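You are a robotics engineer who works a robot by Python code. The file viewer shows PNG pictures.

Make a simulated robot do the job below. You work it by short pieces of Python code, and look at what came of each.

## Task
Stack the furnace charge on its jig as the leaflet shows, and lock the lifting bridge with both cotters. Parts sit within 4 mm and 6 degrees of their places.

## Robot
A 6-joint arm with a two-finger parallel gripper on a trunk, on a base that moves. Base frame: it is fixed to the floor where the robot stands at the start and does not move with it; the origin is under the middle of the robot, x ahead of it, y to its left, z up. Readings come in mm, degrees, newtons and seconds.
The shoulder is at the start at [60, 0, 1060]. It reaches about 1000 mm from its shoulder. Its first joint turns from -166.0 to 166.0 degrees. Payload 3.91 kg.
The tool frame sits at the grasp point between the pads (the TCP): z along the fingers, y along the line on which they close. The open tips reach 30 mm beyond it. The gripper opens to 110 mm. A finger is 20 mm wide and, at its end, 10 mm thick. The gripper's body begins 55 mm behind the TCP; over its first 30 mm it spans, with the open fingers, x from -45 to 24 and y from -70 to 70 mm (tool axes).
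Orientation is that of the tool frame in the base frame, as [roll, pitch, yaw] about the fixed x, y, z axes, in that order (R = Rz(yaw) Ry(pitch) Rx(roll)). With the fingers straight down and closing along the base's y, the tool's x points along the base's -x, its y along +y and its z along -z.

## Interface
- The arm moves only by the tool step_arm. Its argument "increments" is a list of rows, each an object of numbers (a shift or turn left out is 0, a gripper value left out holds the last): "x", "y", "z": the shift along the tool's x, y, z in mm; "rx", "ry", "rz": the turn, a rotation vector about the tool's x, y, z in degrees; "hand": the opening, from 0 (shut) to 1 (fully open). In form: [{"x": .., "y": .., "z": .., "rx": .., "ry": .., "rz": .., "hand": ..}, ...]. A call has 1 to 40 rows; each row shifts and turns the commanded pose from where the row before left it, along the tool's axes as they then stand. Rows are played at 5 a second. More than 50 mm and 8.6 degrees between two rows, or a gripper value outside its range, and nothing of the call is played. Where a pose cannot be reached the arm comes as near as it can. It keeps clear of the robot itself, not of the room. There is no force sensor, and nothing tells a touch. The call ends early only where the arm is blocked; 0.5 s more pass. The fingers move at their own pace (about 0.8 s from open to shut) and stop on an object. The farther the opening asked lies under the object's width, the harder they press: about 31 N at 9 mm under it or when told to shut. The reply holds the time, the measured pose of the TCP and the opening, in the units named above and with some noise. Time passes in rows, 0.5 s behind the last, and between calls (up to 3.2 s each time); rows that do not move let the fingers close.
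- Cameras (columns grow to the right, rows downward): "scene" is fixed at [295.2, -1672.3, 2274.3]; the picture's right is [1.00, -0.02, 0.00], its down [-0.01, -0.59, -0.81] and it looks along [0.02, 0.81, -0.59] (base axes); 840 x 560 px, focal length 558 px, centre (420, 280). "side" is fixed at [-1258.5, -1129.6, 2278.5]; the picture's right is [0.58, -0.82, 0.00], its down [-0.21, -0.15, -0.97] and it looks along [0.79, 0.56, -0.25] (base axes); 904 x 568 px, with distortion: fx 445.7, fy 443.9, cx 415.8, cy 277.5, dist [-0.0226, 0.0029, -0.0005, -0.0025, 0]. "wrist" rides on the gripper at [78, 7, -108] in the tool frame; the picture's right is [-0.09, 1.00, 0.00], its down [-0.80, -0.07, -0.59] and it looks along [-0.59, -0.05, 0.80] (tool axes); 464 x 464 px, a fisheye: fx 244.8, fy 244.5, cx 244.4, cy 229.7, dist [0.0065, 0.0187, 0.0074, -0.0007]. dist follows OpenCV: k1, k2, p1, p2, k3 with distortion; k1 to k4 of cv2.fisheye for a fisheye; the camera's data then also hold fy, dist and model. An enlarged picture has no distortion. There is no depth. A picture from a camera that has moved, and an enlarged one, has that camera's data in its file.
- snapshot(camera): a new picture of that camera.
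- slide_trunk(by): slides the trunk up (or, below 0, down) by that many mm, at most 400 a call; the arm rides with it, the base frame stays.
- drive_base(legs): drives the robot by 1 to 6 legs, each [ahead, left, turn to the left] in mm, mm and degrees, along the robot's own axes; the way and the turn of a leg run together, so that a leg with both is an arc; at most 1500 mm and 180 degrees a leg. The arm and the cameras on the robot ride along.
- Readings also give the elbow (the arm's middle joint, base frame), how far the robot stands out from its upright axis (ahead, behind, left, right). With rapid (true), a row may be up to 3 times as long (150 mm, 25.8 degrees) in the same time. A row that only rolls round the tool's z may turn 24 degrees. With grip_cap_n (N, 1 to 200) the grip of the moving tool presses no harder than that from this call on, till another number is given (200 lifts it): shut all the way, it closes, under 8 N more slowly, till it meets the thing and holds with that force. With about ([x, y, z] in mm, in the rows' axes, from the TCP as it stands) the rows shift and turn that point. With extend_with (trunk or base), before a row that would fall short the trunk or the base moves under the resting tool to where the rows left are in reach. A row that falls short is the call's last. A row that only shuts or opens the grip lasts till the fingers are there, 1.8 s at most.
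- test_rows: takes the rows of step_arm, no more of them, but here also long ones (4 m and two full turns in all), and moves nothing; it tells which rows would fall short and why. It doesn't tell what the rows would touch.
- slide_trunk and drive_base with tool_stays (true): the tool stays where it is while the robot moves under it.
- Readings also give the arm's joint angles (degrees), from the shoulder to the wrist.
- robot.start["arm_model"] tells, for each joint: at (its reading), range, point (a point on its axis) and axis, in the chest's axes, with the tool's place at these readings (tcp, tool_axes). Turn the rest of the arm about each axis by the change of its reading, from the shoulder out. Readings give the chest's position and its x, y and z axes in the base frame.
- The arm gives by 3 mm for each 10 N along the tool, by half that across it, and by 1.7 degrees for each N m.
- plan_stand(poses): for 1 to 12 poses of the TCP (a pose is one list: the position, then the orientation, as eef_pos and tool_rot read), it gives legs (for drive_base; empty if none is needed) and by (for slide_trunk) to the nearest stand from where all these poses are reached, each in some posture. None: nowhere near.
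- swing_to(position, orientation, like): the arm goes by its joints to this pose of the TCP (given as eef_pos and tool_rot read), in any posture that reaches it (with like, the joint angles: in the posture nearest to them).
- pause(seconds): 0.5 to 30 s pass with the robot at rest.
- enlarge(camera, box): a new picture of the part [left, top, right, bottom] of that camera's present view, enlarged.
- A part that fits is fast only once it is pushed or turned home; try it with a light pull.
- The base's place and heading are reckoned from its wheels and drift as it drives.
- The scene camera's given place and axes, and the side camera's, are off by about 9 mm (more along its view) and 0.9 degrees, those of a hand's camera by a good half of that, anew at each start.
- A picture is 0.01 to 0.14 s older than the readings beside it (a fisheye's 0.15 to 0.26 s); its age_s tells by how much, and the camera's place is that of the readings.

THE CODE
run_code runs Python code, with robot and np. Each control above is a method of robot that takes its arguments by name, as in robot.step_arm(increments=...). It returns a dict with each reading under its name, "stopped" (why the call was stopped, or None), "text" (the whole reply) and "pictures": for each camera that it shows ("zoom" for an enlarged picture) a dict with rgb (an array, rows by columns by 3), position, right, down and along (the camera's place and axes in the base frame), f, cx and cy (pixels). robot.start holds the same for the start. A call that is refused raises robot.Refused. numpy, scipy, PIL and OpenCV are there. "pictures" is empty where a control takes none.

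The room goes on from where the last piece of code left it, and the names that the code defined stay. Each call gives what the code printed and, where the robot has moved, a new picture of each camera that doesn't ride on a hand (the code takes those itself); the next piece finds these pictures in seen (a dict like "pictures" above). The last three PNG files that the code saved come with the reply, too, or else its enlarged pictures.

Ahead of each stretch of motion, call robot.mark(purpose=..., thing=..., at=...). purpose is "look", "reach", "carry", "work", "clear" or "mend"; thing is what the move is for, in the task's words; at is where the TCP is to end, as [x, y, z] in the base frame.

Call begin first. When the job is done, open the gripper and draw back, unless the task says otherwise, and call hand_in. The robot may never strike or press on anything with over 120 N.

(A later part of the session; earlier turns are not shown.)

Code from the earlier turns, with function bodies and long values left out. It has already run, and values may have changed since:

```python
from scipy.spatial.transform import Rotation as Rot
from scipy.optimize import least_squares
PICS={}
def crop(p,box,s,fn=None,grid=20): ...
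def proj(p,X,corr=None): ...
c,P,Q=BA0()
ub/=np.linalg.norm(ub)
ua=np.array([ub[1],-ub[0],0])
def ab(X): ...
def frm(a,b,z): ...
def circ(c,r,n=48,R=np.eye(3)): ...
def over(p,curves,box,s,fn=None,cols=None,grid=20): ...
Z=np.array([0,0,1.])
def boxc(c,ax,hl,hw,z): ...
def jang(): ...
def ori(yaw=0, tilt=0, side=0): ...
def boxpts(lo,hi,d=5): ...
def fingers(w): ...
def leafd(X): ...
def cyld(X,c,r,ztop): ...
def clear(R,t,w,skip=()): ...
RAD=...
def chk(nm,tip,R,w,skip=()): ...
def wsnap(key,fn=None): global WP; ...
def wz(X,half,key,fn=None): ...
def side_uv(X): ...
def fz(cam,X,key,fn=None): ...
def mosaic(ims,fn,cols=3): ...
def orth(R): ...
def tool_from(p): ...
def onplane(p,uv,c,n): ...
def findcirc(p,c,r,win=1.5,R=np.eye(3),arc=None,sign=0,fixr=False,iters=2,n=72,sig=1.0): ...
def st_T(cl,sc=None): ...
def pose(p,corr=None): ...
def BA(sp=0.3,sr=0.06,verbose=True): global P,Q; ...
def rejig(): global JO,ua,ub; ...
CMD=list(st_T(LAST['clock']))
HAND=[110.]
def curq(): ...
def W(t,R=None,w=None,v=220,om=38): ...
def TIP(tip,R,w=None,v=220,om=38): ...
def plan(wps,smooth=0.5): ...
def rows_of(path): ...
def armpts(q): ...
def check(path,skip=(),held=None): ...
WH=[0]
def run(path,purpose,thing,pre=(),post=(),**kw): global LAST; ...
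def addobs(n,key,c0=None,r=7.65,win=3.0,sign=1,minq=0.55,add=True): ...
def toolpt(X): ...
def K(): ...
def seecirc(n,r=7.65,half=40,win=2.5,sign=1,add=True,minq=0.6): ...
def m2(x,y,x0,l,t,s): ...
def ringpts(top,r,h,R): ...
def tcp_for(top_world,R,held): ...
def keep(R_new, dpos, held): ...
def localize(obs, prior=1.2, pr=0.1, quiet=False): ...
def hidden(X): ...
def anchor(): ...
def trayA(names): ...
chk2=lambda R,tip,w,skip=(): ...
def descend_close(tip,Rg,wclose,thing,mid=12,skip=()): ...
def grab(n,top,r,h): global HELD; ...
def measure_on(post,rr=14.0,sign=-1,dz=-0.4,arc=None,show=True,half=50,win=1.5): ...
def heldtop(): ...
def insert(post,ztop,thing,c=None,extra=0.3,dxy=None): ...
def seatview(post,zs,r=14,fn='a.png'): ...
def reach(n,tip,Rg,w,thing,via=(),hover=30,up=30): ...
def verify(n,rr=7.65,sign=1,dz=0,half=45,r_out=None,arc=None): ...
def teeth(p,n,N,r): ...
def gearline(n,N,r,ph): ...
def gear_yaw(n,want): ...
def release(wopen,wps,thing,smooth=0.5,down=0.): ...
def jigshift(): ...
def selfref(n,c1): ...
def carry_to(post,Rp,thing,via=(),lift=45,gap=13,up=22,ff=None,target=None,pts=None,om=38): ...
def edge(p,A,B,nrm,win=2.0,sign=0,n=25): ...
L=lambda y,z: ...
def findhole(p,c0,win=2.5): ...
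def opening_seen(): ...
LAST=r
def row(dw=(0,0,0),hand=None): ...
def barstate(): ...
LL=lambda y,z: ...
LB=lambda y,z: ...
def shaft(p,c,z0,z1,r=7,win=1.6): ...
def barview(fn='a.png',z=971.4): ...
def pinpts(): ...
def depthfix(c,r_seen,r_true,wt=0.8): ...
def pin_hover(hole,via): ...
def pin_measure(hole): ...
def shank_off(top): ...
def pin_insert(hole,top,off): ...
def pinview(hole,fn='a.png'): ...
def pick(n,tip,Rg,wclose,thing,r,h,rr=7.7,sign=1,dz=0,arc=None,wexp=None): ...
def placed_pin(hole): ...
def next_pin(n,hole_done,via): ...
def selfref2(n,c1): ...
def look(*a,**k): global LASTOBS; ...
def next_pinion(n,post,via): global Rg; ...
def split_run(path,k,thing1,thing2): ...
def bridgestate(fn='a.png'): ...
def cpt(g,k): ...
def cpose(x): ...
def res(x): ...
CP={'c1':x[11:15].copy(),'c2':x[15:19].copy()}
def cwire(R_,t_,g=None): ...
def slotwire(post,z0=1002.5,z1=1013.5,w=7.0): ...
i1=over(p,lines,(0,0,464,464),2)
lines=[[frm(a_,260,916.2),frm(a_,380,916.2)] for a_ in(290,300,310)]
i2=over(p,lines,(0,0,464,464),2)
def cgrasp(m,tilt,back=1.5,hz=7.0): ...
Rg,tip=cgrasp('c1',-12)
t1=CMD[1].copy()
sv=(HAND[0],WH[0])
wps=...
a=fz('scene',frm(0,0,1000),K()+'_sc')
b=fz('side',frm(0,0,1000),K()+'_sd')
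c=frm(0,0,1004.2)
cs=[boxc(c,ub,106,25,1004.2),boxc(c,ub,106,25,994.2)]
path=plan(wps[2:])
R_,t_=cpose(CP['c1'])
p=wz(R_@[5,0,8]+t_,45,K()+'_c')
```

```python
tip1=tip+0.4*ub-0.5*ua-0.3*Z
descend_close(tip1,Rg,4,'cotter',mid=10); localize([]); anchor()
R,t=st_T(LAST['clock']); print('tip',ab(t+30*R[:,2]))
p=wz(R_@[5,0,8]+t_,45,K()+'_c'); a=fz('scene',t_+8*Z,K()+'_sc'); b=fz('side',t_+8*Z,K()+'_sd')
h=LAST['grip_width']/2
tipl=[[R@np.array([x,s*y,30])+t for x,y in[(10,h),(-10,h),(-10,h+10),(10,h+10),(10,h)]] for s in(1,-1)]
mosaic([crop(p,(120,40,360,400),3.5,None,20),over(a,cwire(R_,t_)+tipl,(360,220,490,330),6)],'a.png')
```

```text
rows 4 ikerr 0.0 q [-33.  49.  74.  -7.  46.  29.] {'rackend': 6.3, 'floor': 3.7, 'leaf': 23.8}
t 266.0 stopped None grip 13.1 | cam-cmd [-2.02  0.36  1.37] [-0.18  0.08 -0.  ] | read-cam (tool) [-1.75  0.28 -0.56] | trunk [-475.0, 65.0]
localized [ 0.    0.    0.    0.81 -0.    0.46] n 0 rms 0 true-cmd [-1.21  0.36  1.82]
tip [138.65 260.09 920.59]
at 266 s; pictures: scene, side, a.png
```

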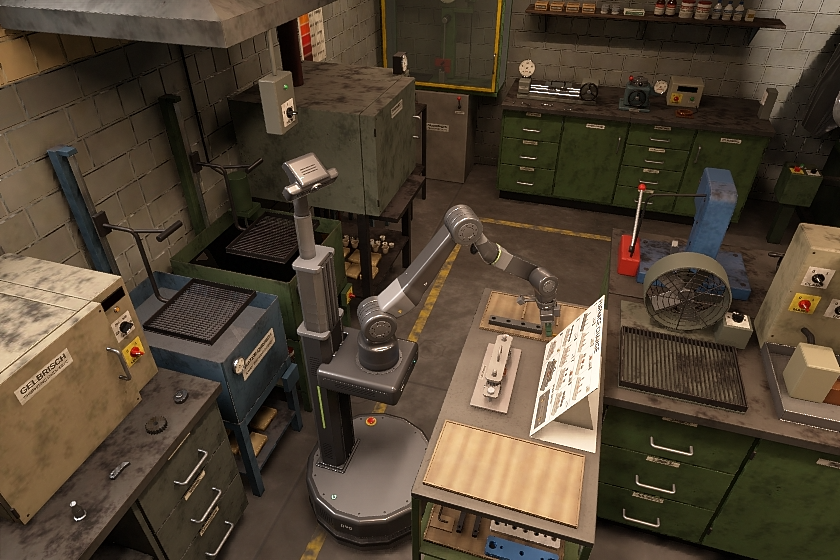

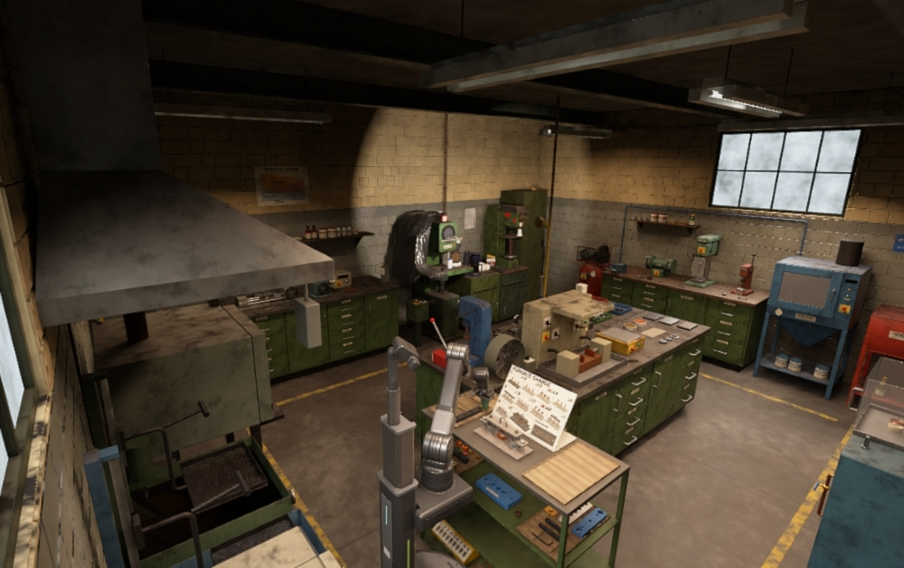

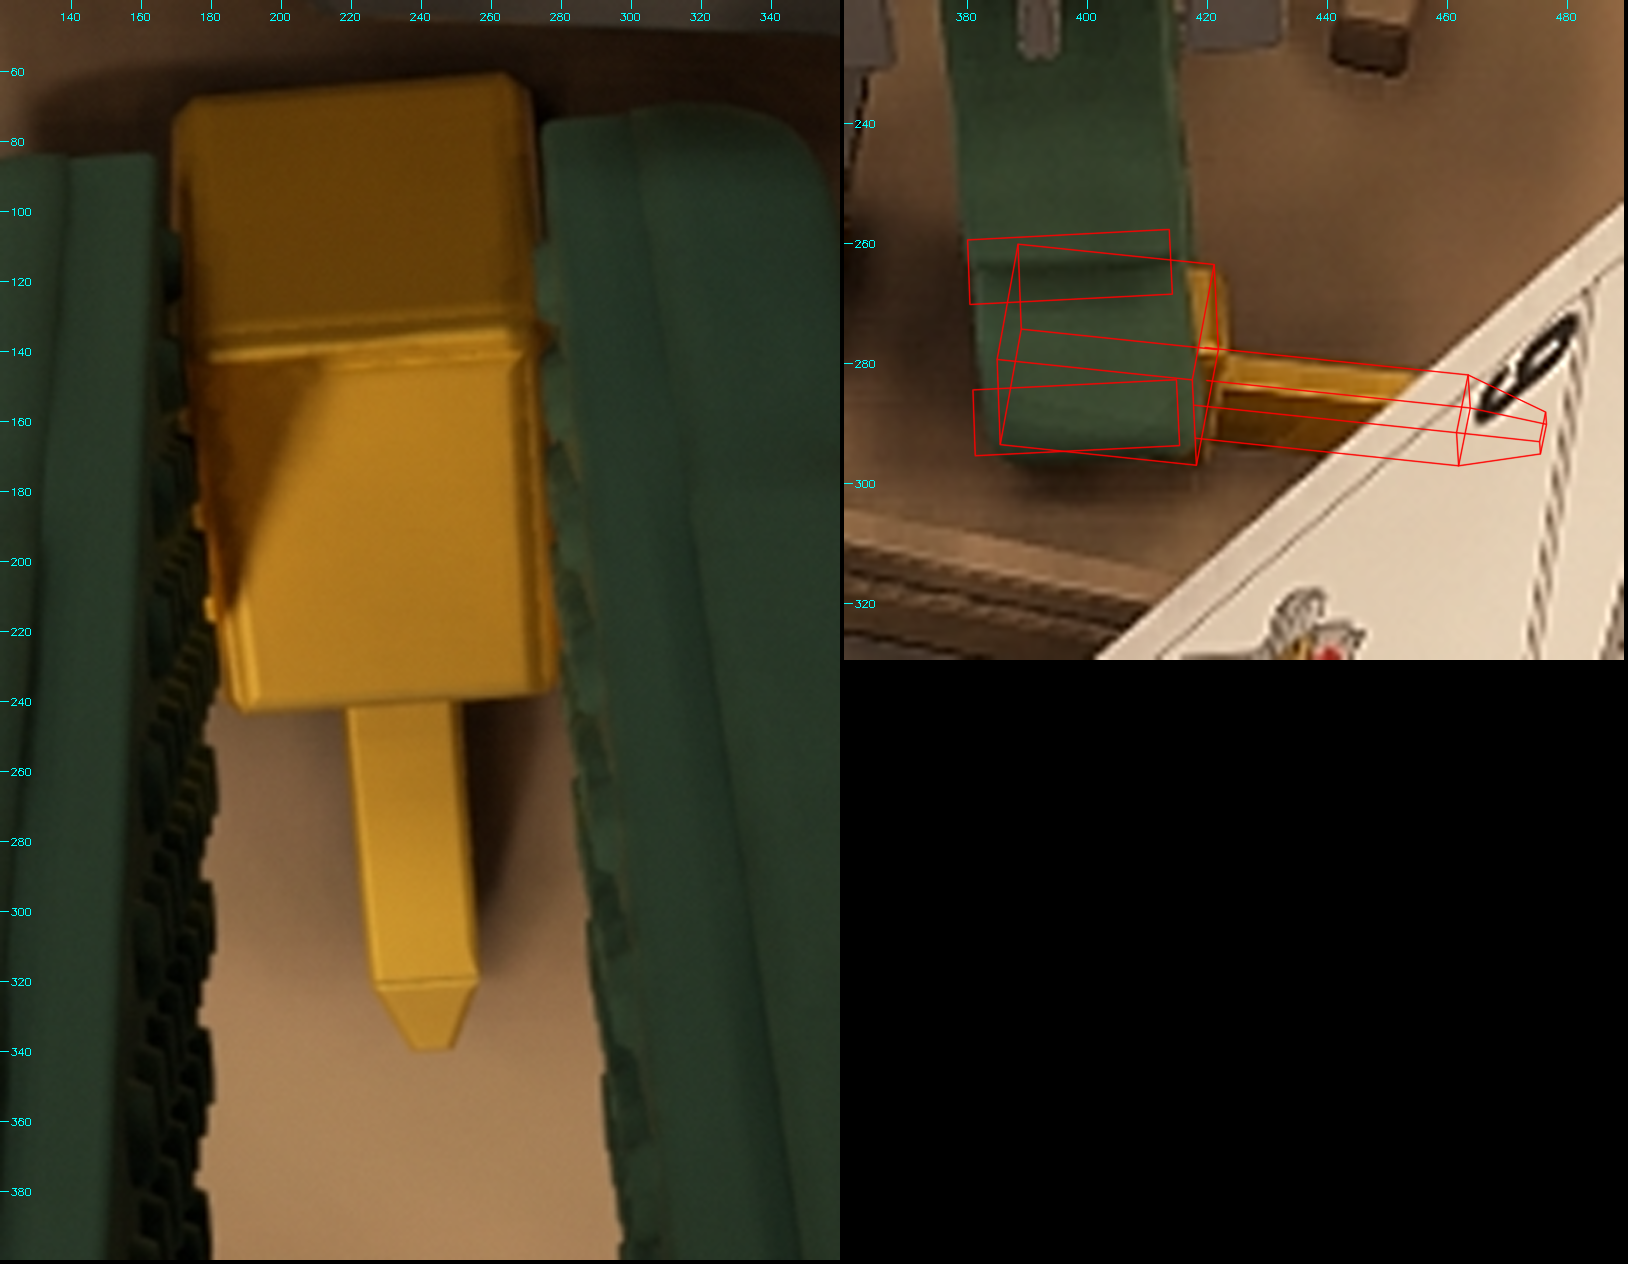

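```python
G=np.array([19.6,13.6,15.6,5.0,0.05,7.95,26.05,34.0,1.9,1.45,5.45])
def cfit(p,d,R0,t0,sig_t=(2,2,1.0),sig_r=(0.3,0.3,2.0)):
    def f(x):
        Rn=Rot.from_rotvec(np.radians(R0@x[3:])).as_matrix()@R0; X=np.array([Rn@cpt(G,k)+t0+R0@x[:3] for k in d])
        return np.r_[(proj(p,X)-np.array(list(d.values()))).ravel()/1.0,x[:3]/sig_t,x[3:]/sig_r]
    s=least_squares(f,np.zeros(6),loss='soft_l1'); print('cfit',s.x.round(2),'res',s.fun[:-6].round(1))
    return Rot.from_rotvec(np.radians(R0@s.x[3:])).as_matrix()@R0,t0+R0@s.x[:3]
d=dict(STL=(256.3,319.7),STR=(226.3,321.7),TTL=(249.4,339.1),TTR=(238,339.7),BBR=(169,67.7),BBL=(270,59.7),FTR=(185.5,243.6),FTL=(279,237.9))
Rc,tc=cfit(p,d,R_,t_)
R,t=st_T(LAST['clock']); CH=(R.T@Rc,R.T@(tc-t)); print(CH[1],np.degrees(Rot.from_matrix(Rc).as_euler('xyz')),jang())
over(p,cwire(Rc,tc),(120,40,360,400),2.5,'a.png')
HELD=dict(n='c1',top=CH[1],R=CH[0],r=10,h=0); WH[0]=14
cpts=np.vstack([boxpts([-20,-7,0],[0,7,16],5),boxpts([0,-2.5,0],[34,2.5,8],4)])@CH[0].T+CH[1]
Rj=Rot.from_euler('z',jang(),degrees=True).as_matrix(); Rp=Rj@CH[0].T
print('Rp vs nominal',np.degrees(Rot.from_matrix(Rp@ori(0,-12).T).as_rotvec()))
tgt=P['postL']*[1,1,0]-52*ua+(1004.2+7)*Z
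path=carry_to(None,Rp,'cotter',via=[frm(100,240,1005),frm(-5,170,1040),frm(-50,110,1036)],lift=42,target=tgt,up=14,ff=np.zeros(3),pts=cpts)
for R2,t2,w_ in path:
    print(np.round(ab(R2@CH[1]+t2),1),np.round(ab(R2@(CH[0]@[34,0,0]+CH[1])+t2),1),clear(R2,t2,14))
```

```text
cfit [ 0.56  0.42 -1.62  0.02 -0.2   0.  ] res [ 0.5 -0.6 -0.4 -0.4 -0.1 -0.  -0.   0.1  1.1 -0.6 -1.7 -0.5 -0.9  2.5  1.5  1.3]
[-11.37  -0.06  42.78] [  0.02  -0.2  -10.28] -18.530028102037676
Rp vs nominal [-0.12  0.3  -0.01]
rows 12 ikerr 0.0 q [-28.  12. 112.  -8.  45.  33.] {'rackend': 6.7, 'floor': 11.2, 'h_postL': 10.5, 'h_pnL': 17.0, 'h_rackend': 12.5}
[152.3 262.1 916.1] [186.  267.  916.3] {'rackend': 6.7, 'floor': 11.2}
[151.  261.6 932. ] [184.7 266.4 932.1] {'rackend': 9.3}
[139.9 256.8 958.3] [173.5 261.4 958.4] {}
[116.5 246.1 985.7] [150.3 250.1 985.9] {}
[  83.7  228.  1007.4] [ 117.5  231.4 1007.5] {}
[  48.6  205.7 1022.1] [  82.5  208.4 1022.2] {}
[  13.8  180.2 1032.3] [  47.7  182.2 1032.3] {}
[ -17.6  150.2 1037. ] [  16.4  151.4 1037. ] {}
[ -39.5  116.7 1032.7] [  -5.5  117.3 1032.7] {}
[ -50.3   93.9 1022.8] [ -16.3   94.  1022.9] {}
[ -52.    85.  1014.2] [ -18.    85.  1014.2] {}
[ -52.    85.  1011.2] [ -18.    85.  1011.2] {}
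at 266 s; pictures: a.png
```

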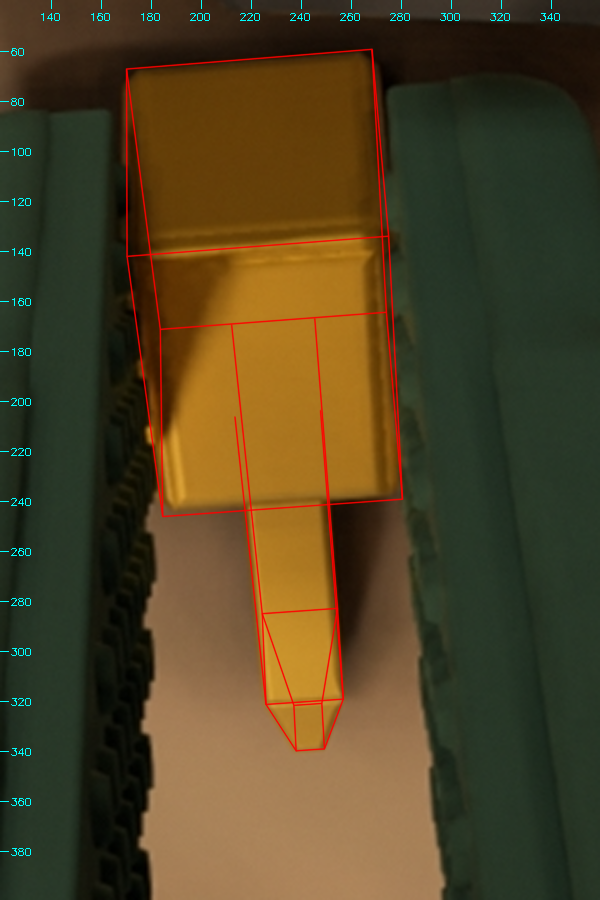

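```python
run(path,'carry','cotter')
def cnow():
    R,t=st_T(LAST['clock']); return R@CH[0],R@CH[1]+t
def cview(post,fn='a.png',lk=True):
    if lk: look([post]); anchor()
    Rc,tc=cnow(); c=P[post]*[1,1,0]; tp=Rc@[34,0,0]+tc
    print('junction',np.round(ab(tc)-[0,ab(c)[1],1004.2],2),'tip',np.round(ab(tp)-[0,ab(c)[1],1004.2],2),'rot',np.degrees(Rot.from_matrix(Rj.T@Rc).as_rotvec()).round(2))
    X=(c+1010*Z+tp)/2-8*ua
    p=wz(X,42,K()+'_c'); a=fz('scene',X,K()+'_sc'); b=fz('side',X,K()+'_sd')
    cs=cwire(Rc,tc); ref=slotwire(post,1003.2,1014.2,6.6)[:1]+[circ(P[post],3.65),circ(P[post]-5*Z,7)]; cols=[(255,0,0)]*len(cs)+[(0,255,0)]*len(ref)
    mosaic([over(p,cs+ref,(110,0,360,464),2.2,cols=cols),over(a,cs+ref,(350,225,480,325),5.5,cols=cols),over(b,cs+ref,(405,245,495,325),7,cols=cols)],fn,3)
    mosaic([crop(p,(110,0,360,464),2.2,None,20),crop(a,(350,225,480,325),5.5,None,20),crop(b,(405,245,495,325),7,None,20)],'b.png',3)
cview('postL')
```

```text
t 269.6 stopped None grip 13.1 | cam-cmd [ 1.09 -0.96 -2.26] [-0.09 -0.19  0.13] | read-cam (tool) [ 0.29  1.74 -0.99] | trunk [-475.0, 65.0]

localized [0.   0.   0.   0.04 0.9  0.45] n 0 rms 0 true-cmd [ 1.14 -0.06 -1.81]
junction [-50.76   0.34   5.26] tip [-16.76   0.42   5.39] rot [-0.02 -0.21  0.13]
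at 270 s; pictures: scene, side, a.png, b.png
```

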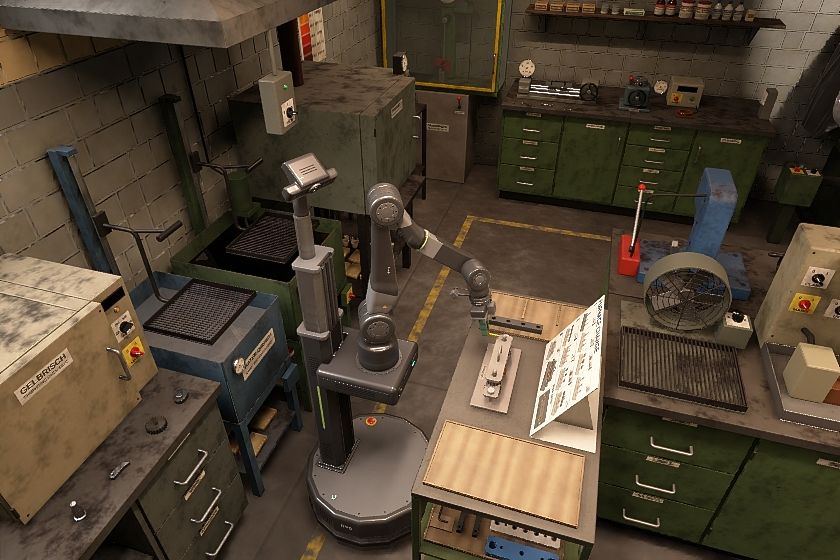

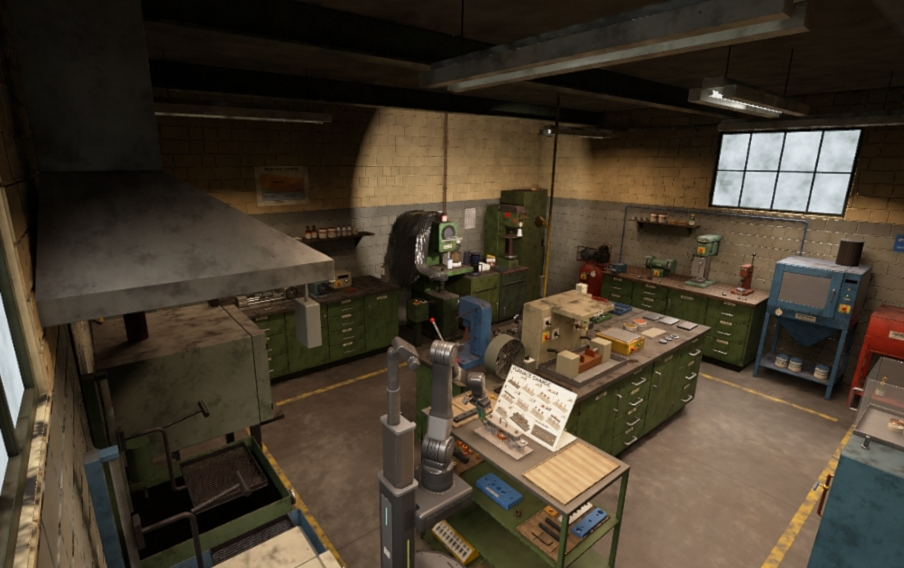

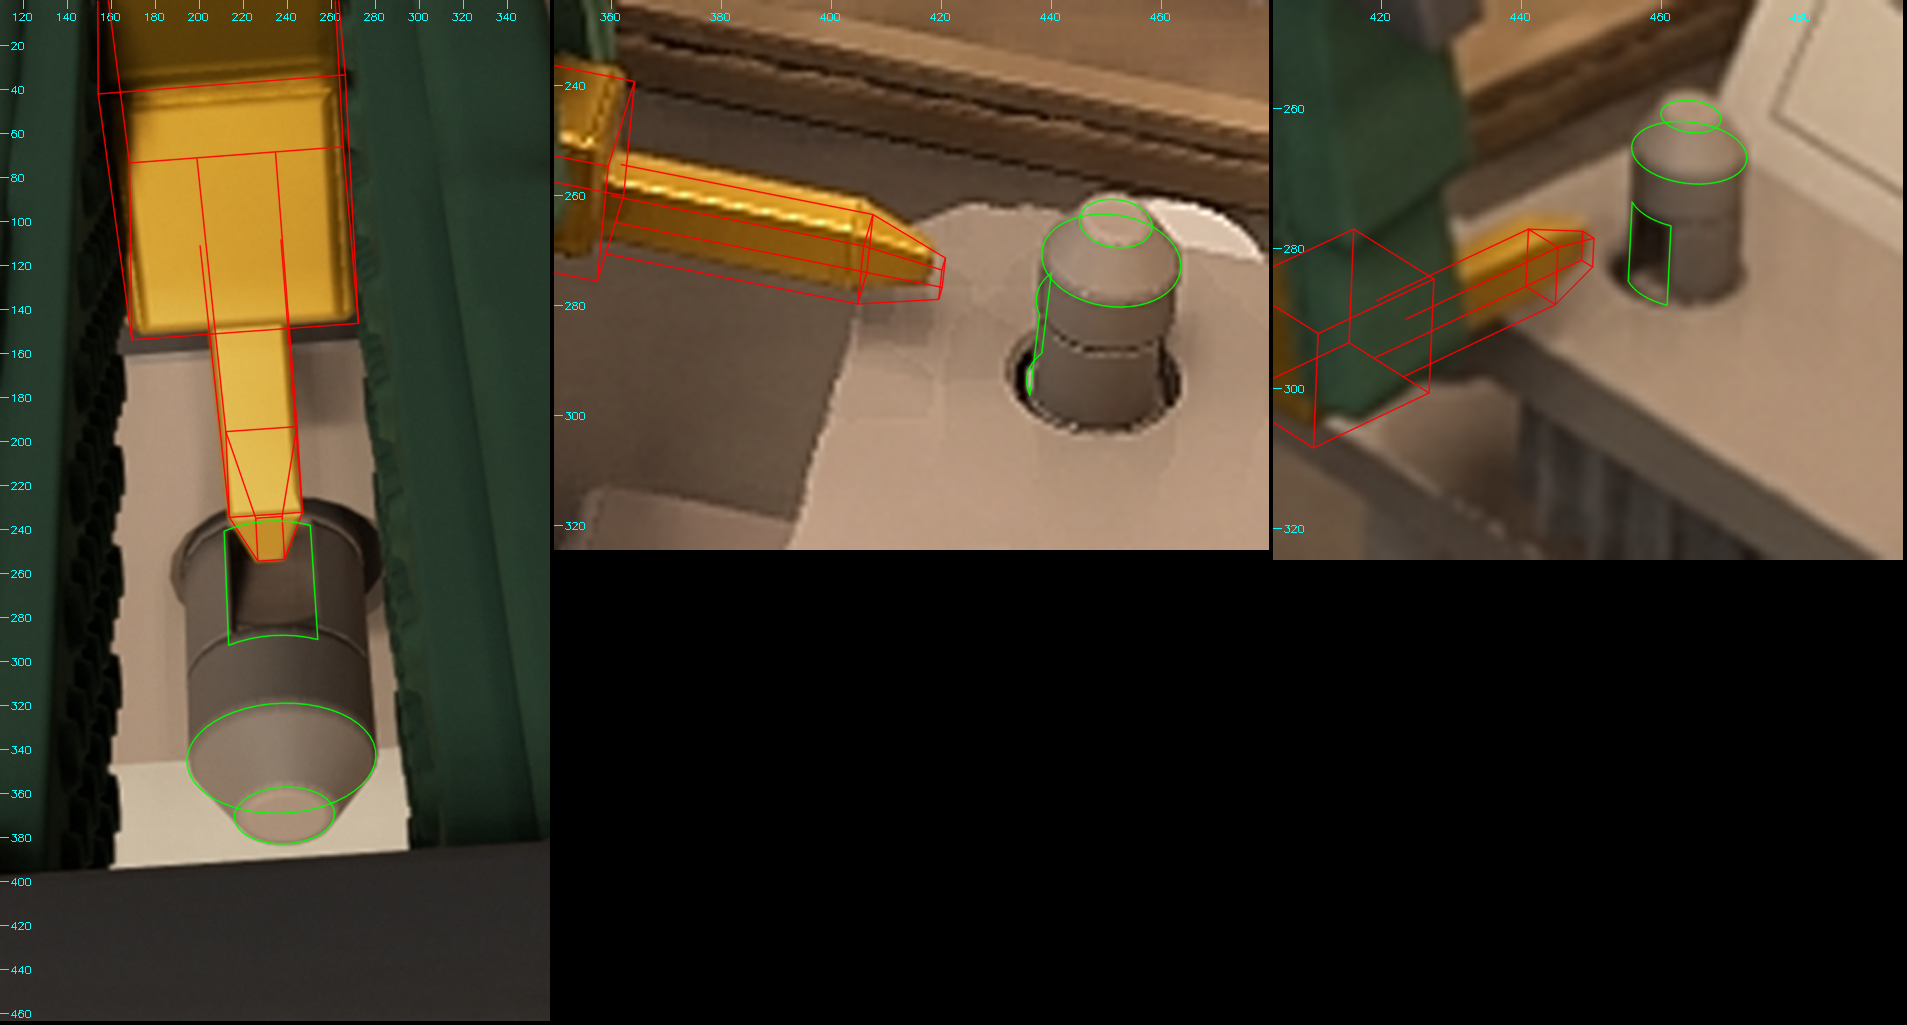

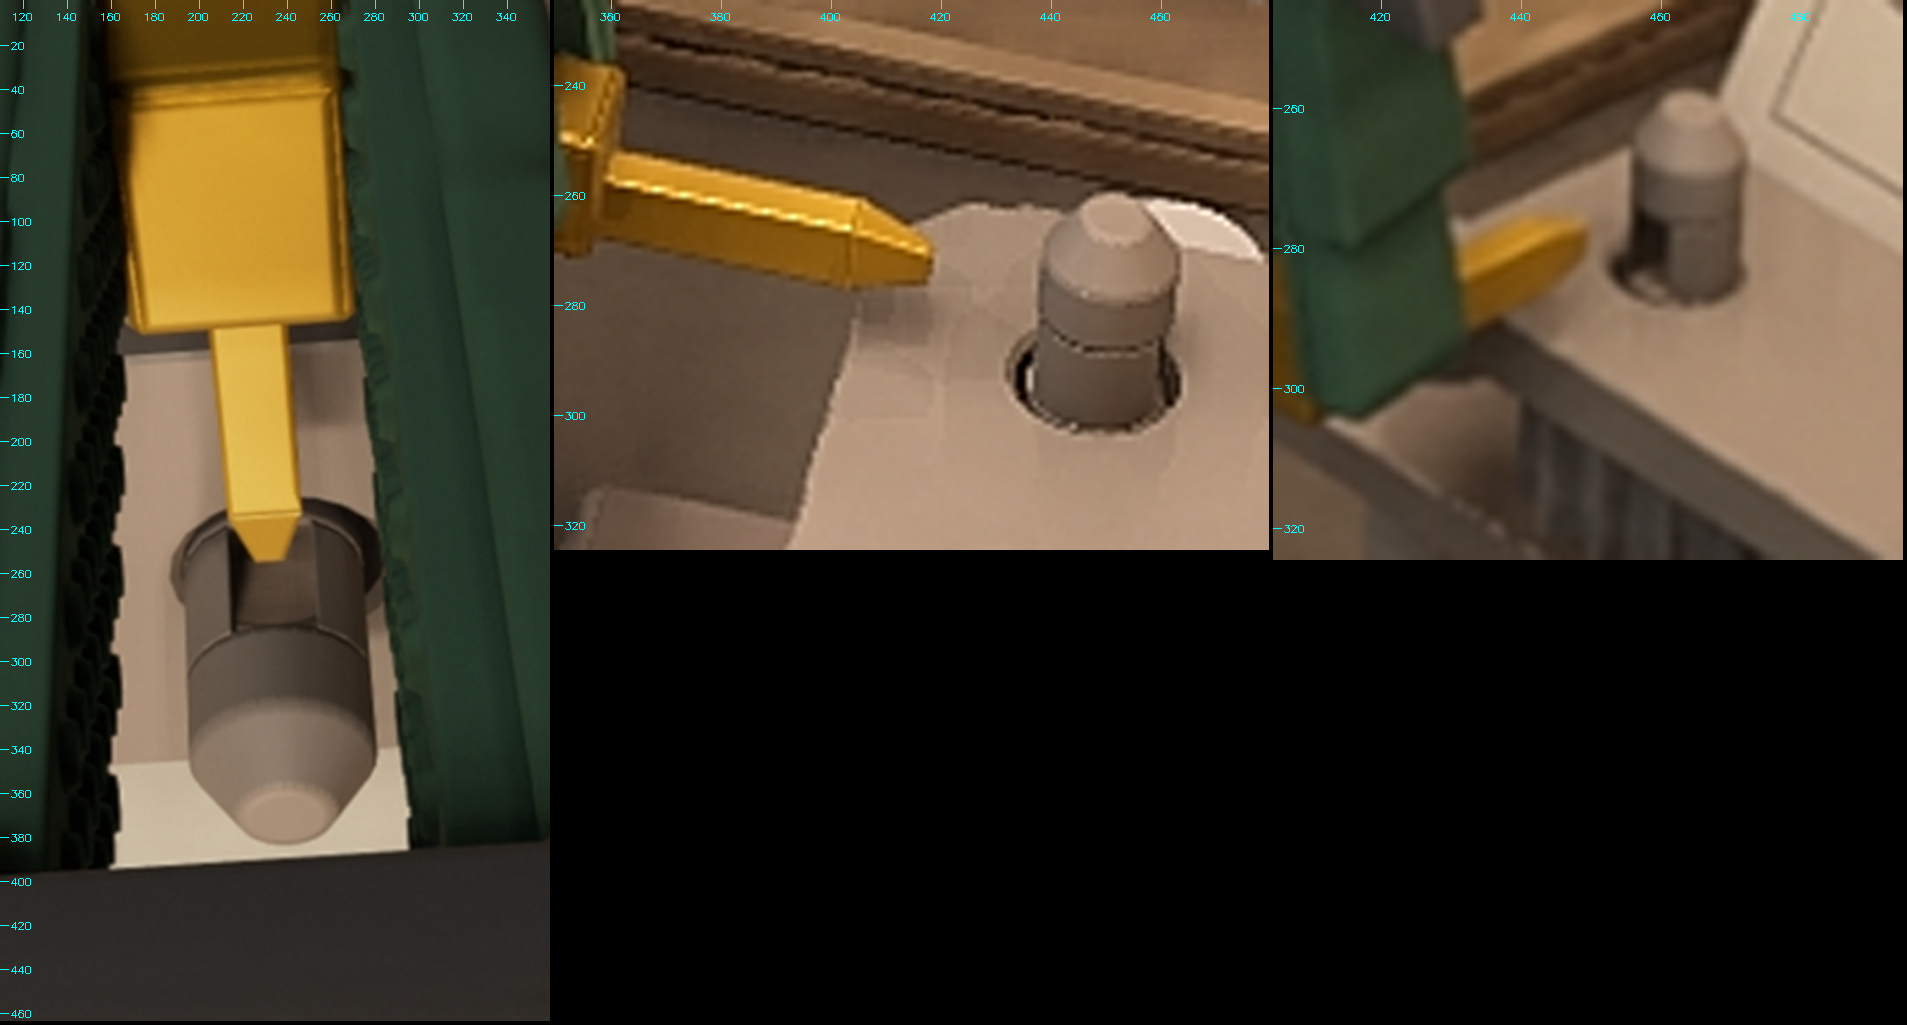

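```python
a=PICS[K()+'_sc']; Rc,tc=cnow()
def onb(p,uv,b_): return onplane(p,uv,frm(0,b_,0),ub)
bL=ab(P['postL'])[1]
for k,uv in dict(SBR=(403.5,277.0),STR=(404.4,266.8),STL=(405.5,260.8),JBR=(356.2,267.7),TBR=(418.0,276.0)).items():
    m=cpt(G,k); X=onb(a,uv,bL+0.3+m[1]); print(k,np.round(ab(X)-[m[0],bL,1004.2+m[2]],2))
c_,r_,q_,_=findcirc(a,P['postL'],3.65,win=1.0,sign=-1,iters=3); print('post top in scene',c_-P['postL'],r_,q_)
c_,r_,q_,_=findcirc(a,P['postL']*[1,1,0]+1004.2*Z,8.85,win=1.3,sign=1,iters=3,arc=(150,380)); print('bridge hole in scene',ab(c_)-[0,bL,0],r_,q_)
p=PICS[K()+'_c']
c_,r_,q_,_=findcirc(p,P['postL']*[1,1,0]+1004.2*Z,8.85,win=1.5,sign=1,iters=3,arc=(70,250),fixr=True); print('bridge hole in wrist',ab(c_)-[0,bL,0],r_,q_)
mosaic([over(a,[circ(P['postL']*[1,1,0]+z*Z,7) for z in(1013.5,)]+[circ(P['postL']*[1,1,0]+1004.2*Z,8.85)],(420,250,480,315),12)],'a.png')
```

```text
SBR [-51.58  -2.2    7.31]
STR [-51.71  -2.2    7.02]
STL [-52.06   2.8    7.13]
JBR [-52.42  -2.2    7.06]
TBR [-51.74  -0.65   7.42]
post top in scene [0.11 0.86 0.  ] 3.642123540340966 0.6557377049180327
bridge hole in scene [  -0.37    0.28 1004.2 ] 8.777841992755906 0.676923076923077
bridge hole in wrist [  -1.81    0.98 1004.2 ] 8.85 0.5098039215686274
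at 270 s; pictures: a.png
```

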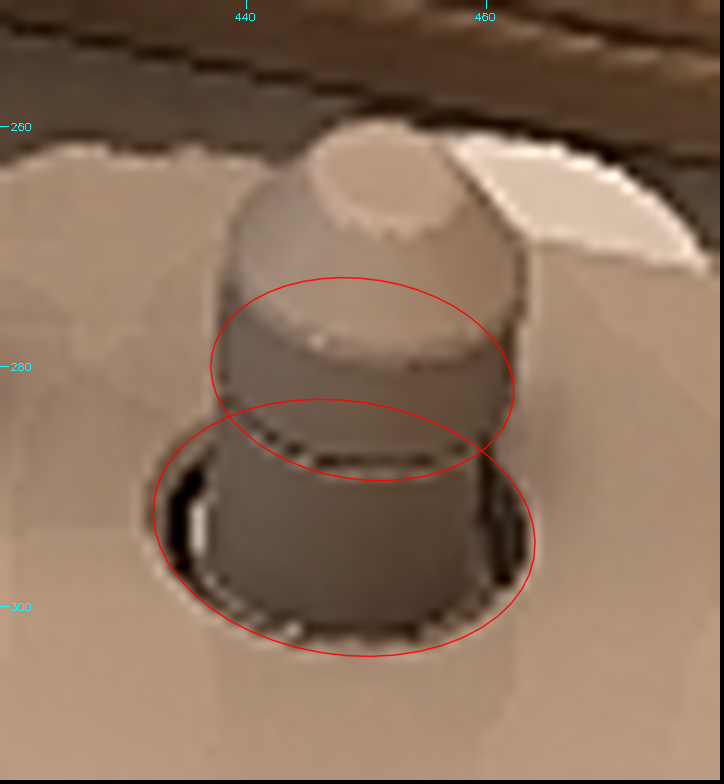

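```python
R,t=st_T(LAST['clock']); CH=(CH[0],CH[1]+R.T@(-1.1*ua+1.2*Z)); HELD['top']=CH[1]
t=CMD[1].copy()
path=plan([W(t+4*ua-5.9*Z-0.2*ub,v=20),W(t+10.5*ua-5.9*Z-0.2*ub,v=20)],0.3); check(path)
run(path,'carry','cotter'); cview('postL')
```

```text
rows 5 ikerr 0.0 q [-27.  15. 111.  -8.  44.  32.] {}
t 270.9 stopped None grip 13.1 | cam-cmd [ 0.31  0.82 -1.24] [-0.06 -0.21  0.16] | read-cam (tool) [-0.54  0.81 -1.62] | trunk [-475.0, 65.0]

localized [0.   0.   0.   0.22 0.35 0.85] n 0 rms 0 true-cmd [ 0.53  1.17 -0.4 ]
junction [-41.23   1.45   0.17] tip [-7.23  1.55  0.3 ] rot [ 0.01 -0.22  0.16]
at 271 s; pictures: scene, side, a.png, b.png
```

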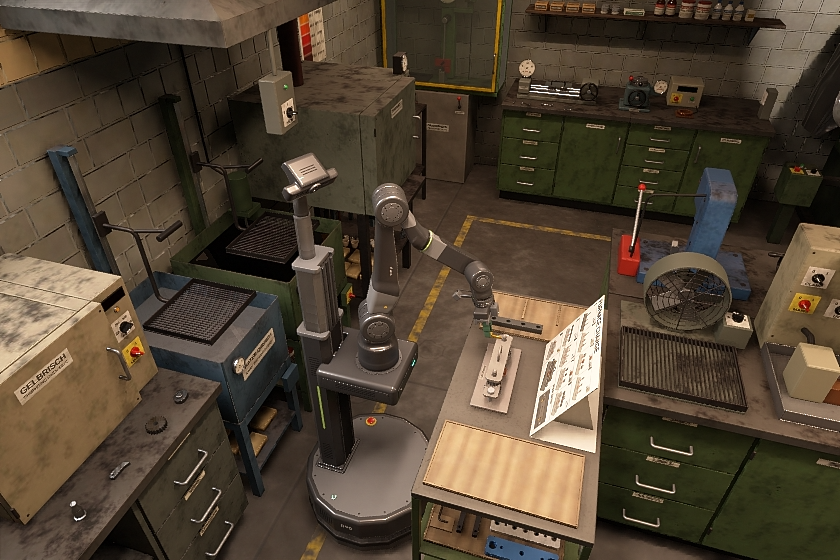

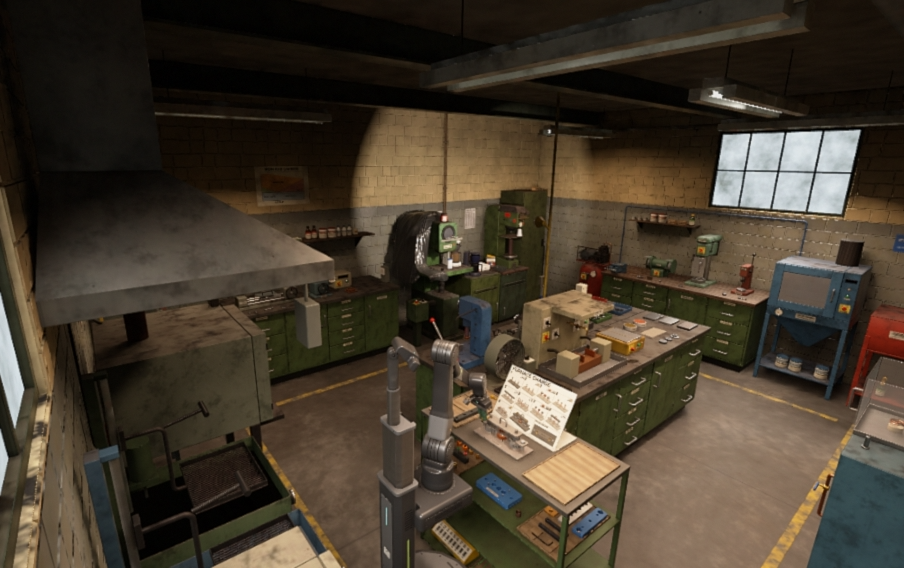

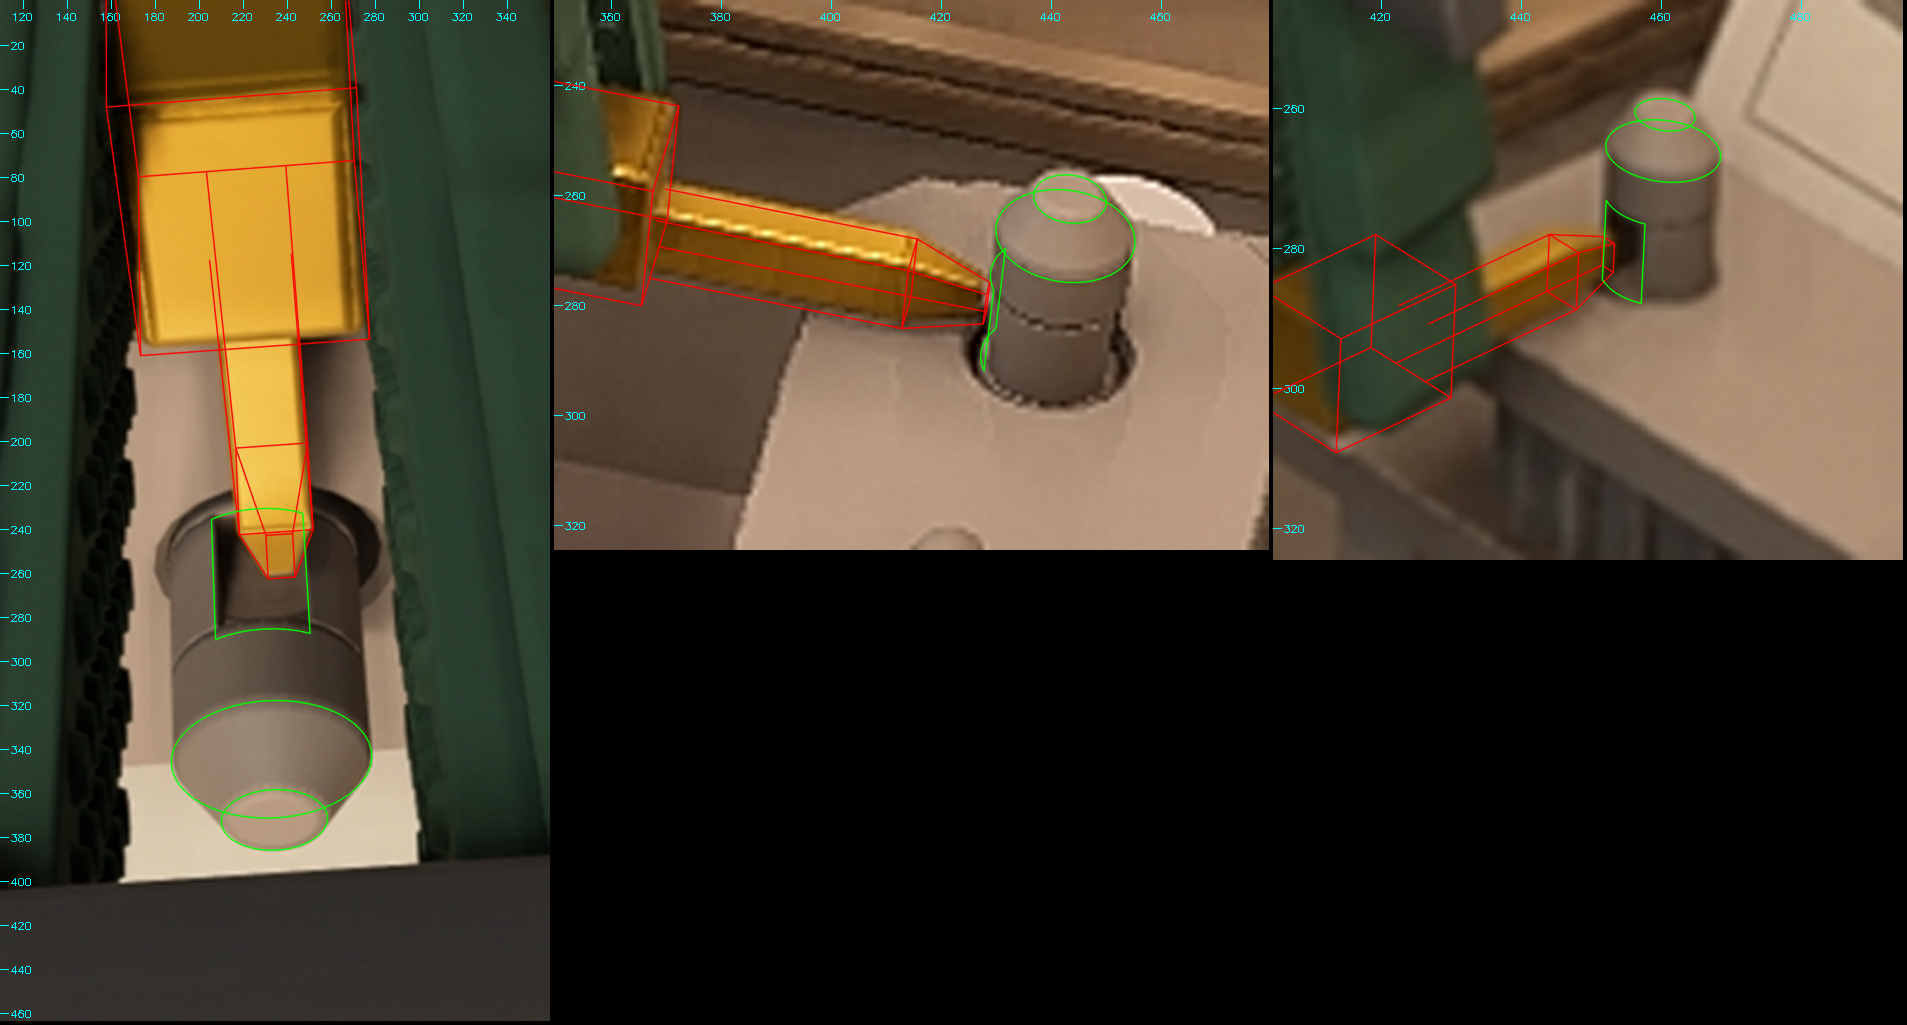

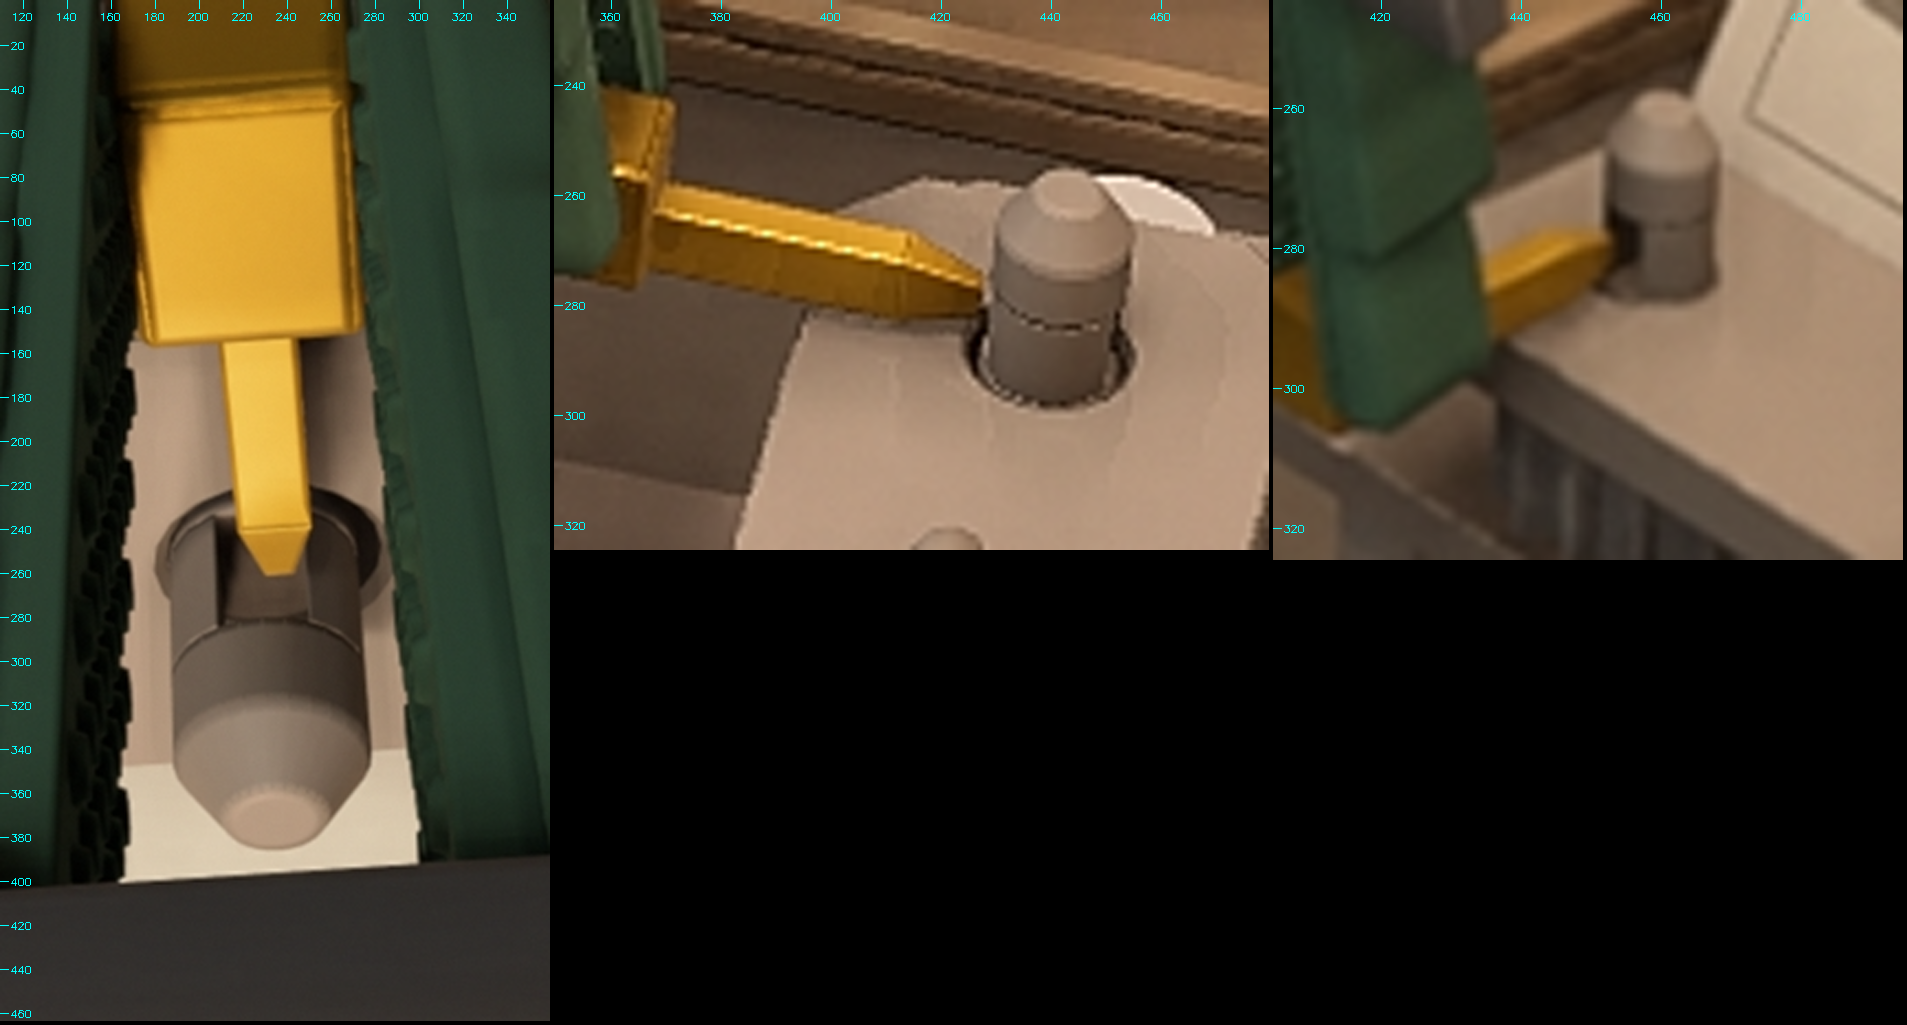

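```python
t=CMD[1].copy(); d=-1.25*ub-0.25*Z
path=plan([W(t+3*ua+d,v=14),W(t+12*ua+d,v=20),W(t+30*ua+d,v=30),W(t+36.2*ua+d,v=18)],0.3); check(path)
run(path,'work','cotter'); cview('postL')
```

```text
rows 10 ikerr 0.0 q [-24.  19. 106.  -7.  45.  29.] {'postL': 3.5, 'pnL': 18.2}
t 273.2 stopped None grip 13.1 | cam-cmd [-0.77  0.99  1.29] [-0.04 -0.21 -0.33] | read-cam (tool) [ 1.32 -0.53  0.84] | trunk [-475.0, 65.0]
  postL [0.47 0.4 ] 3.23 0.74 REJ;
localized [ 0.    0.    0.   -0.61 -0.07 -0.55] n 0 rms 0 true-cmd [-1.39  0.92  0.74]
junction [-6.64  0.48  0.66] tip [27.36  0.28  0.78] rot [ 0.03 -0.21 -0.33]
at 273 s; pictures: scene, side, a.png, b.png
```

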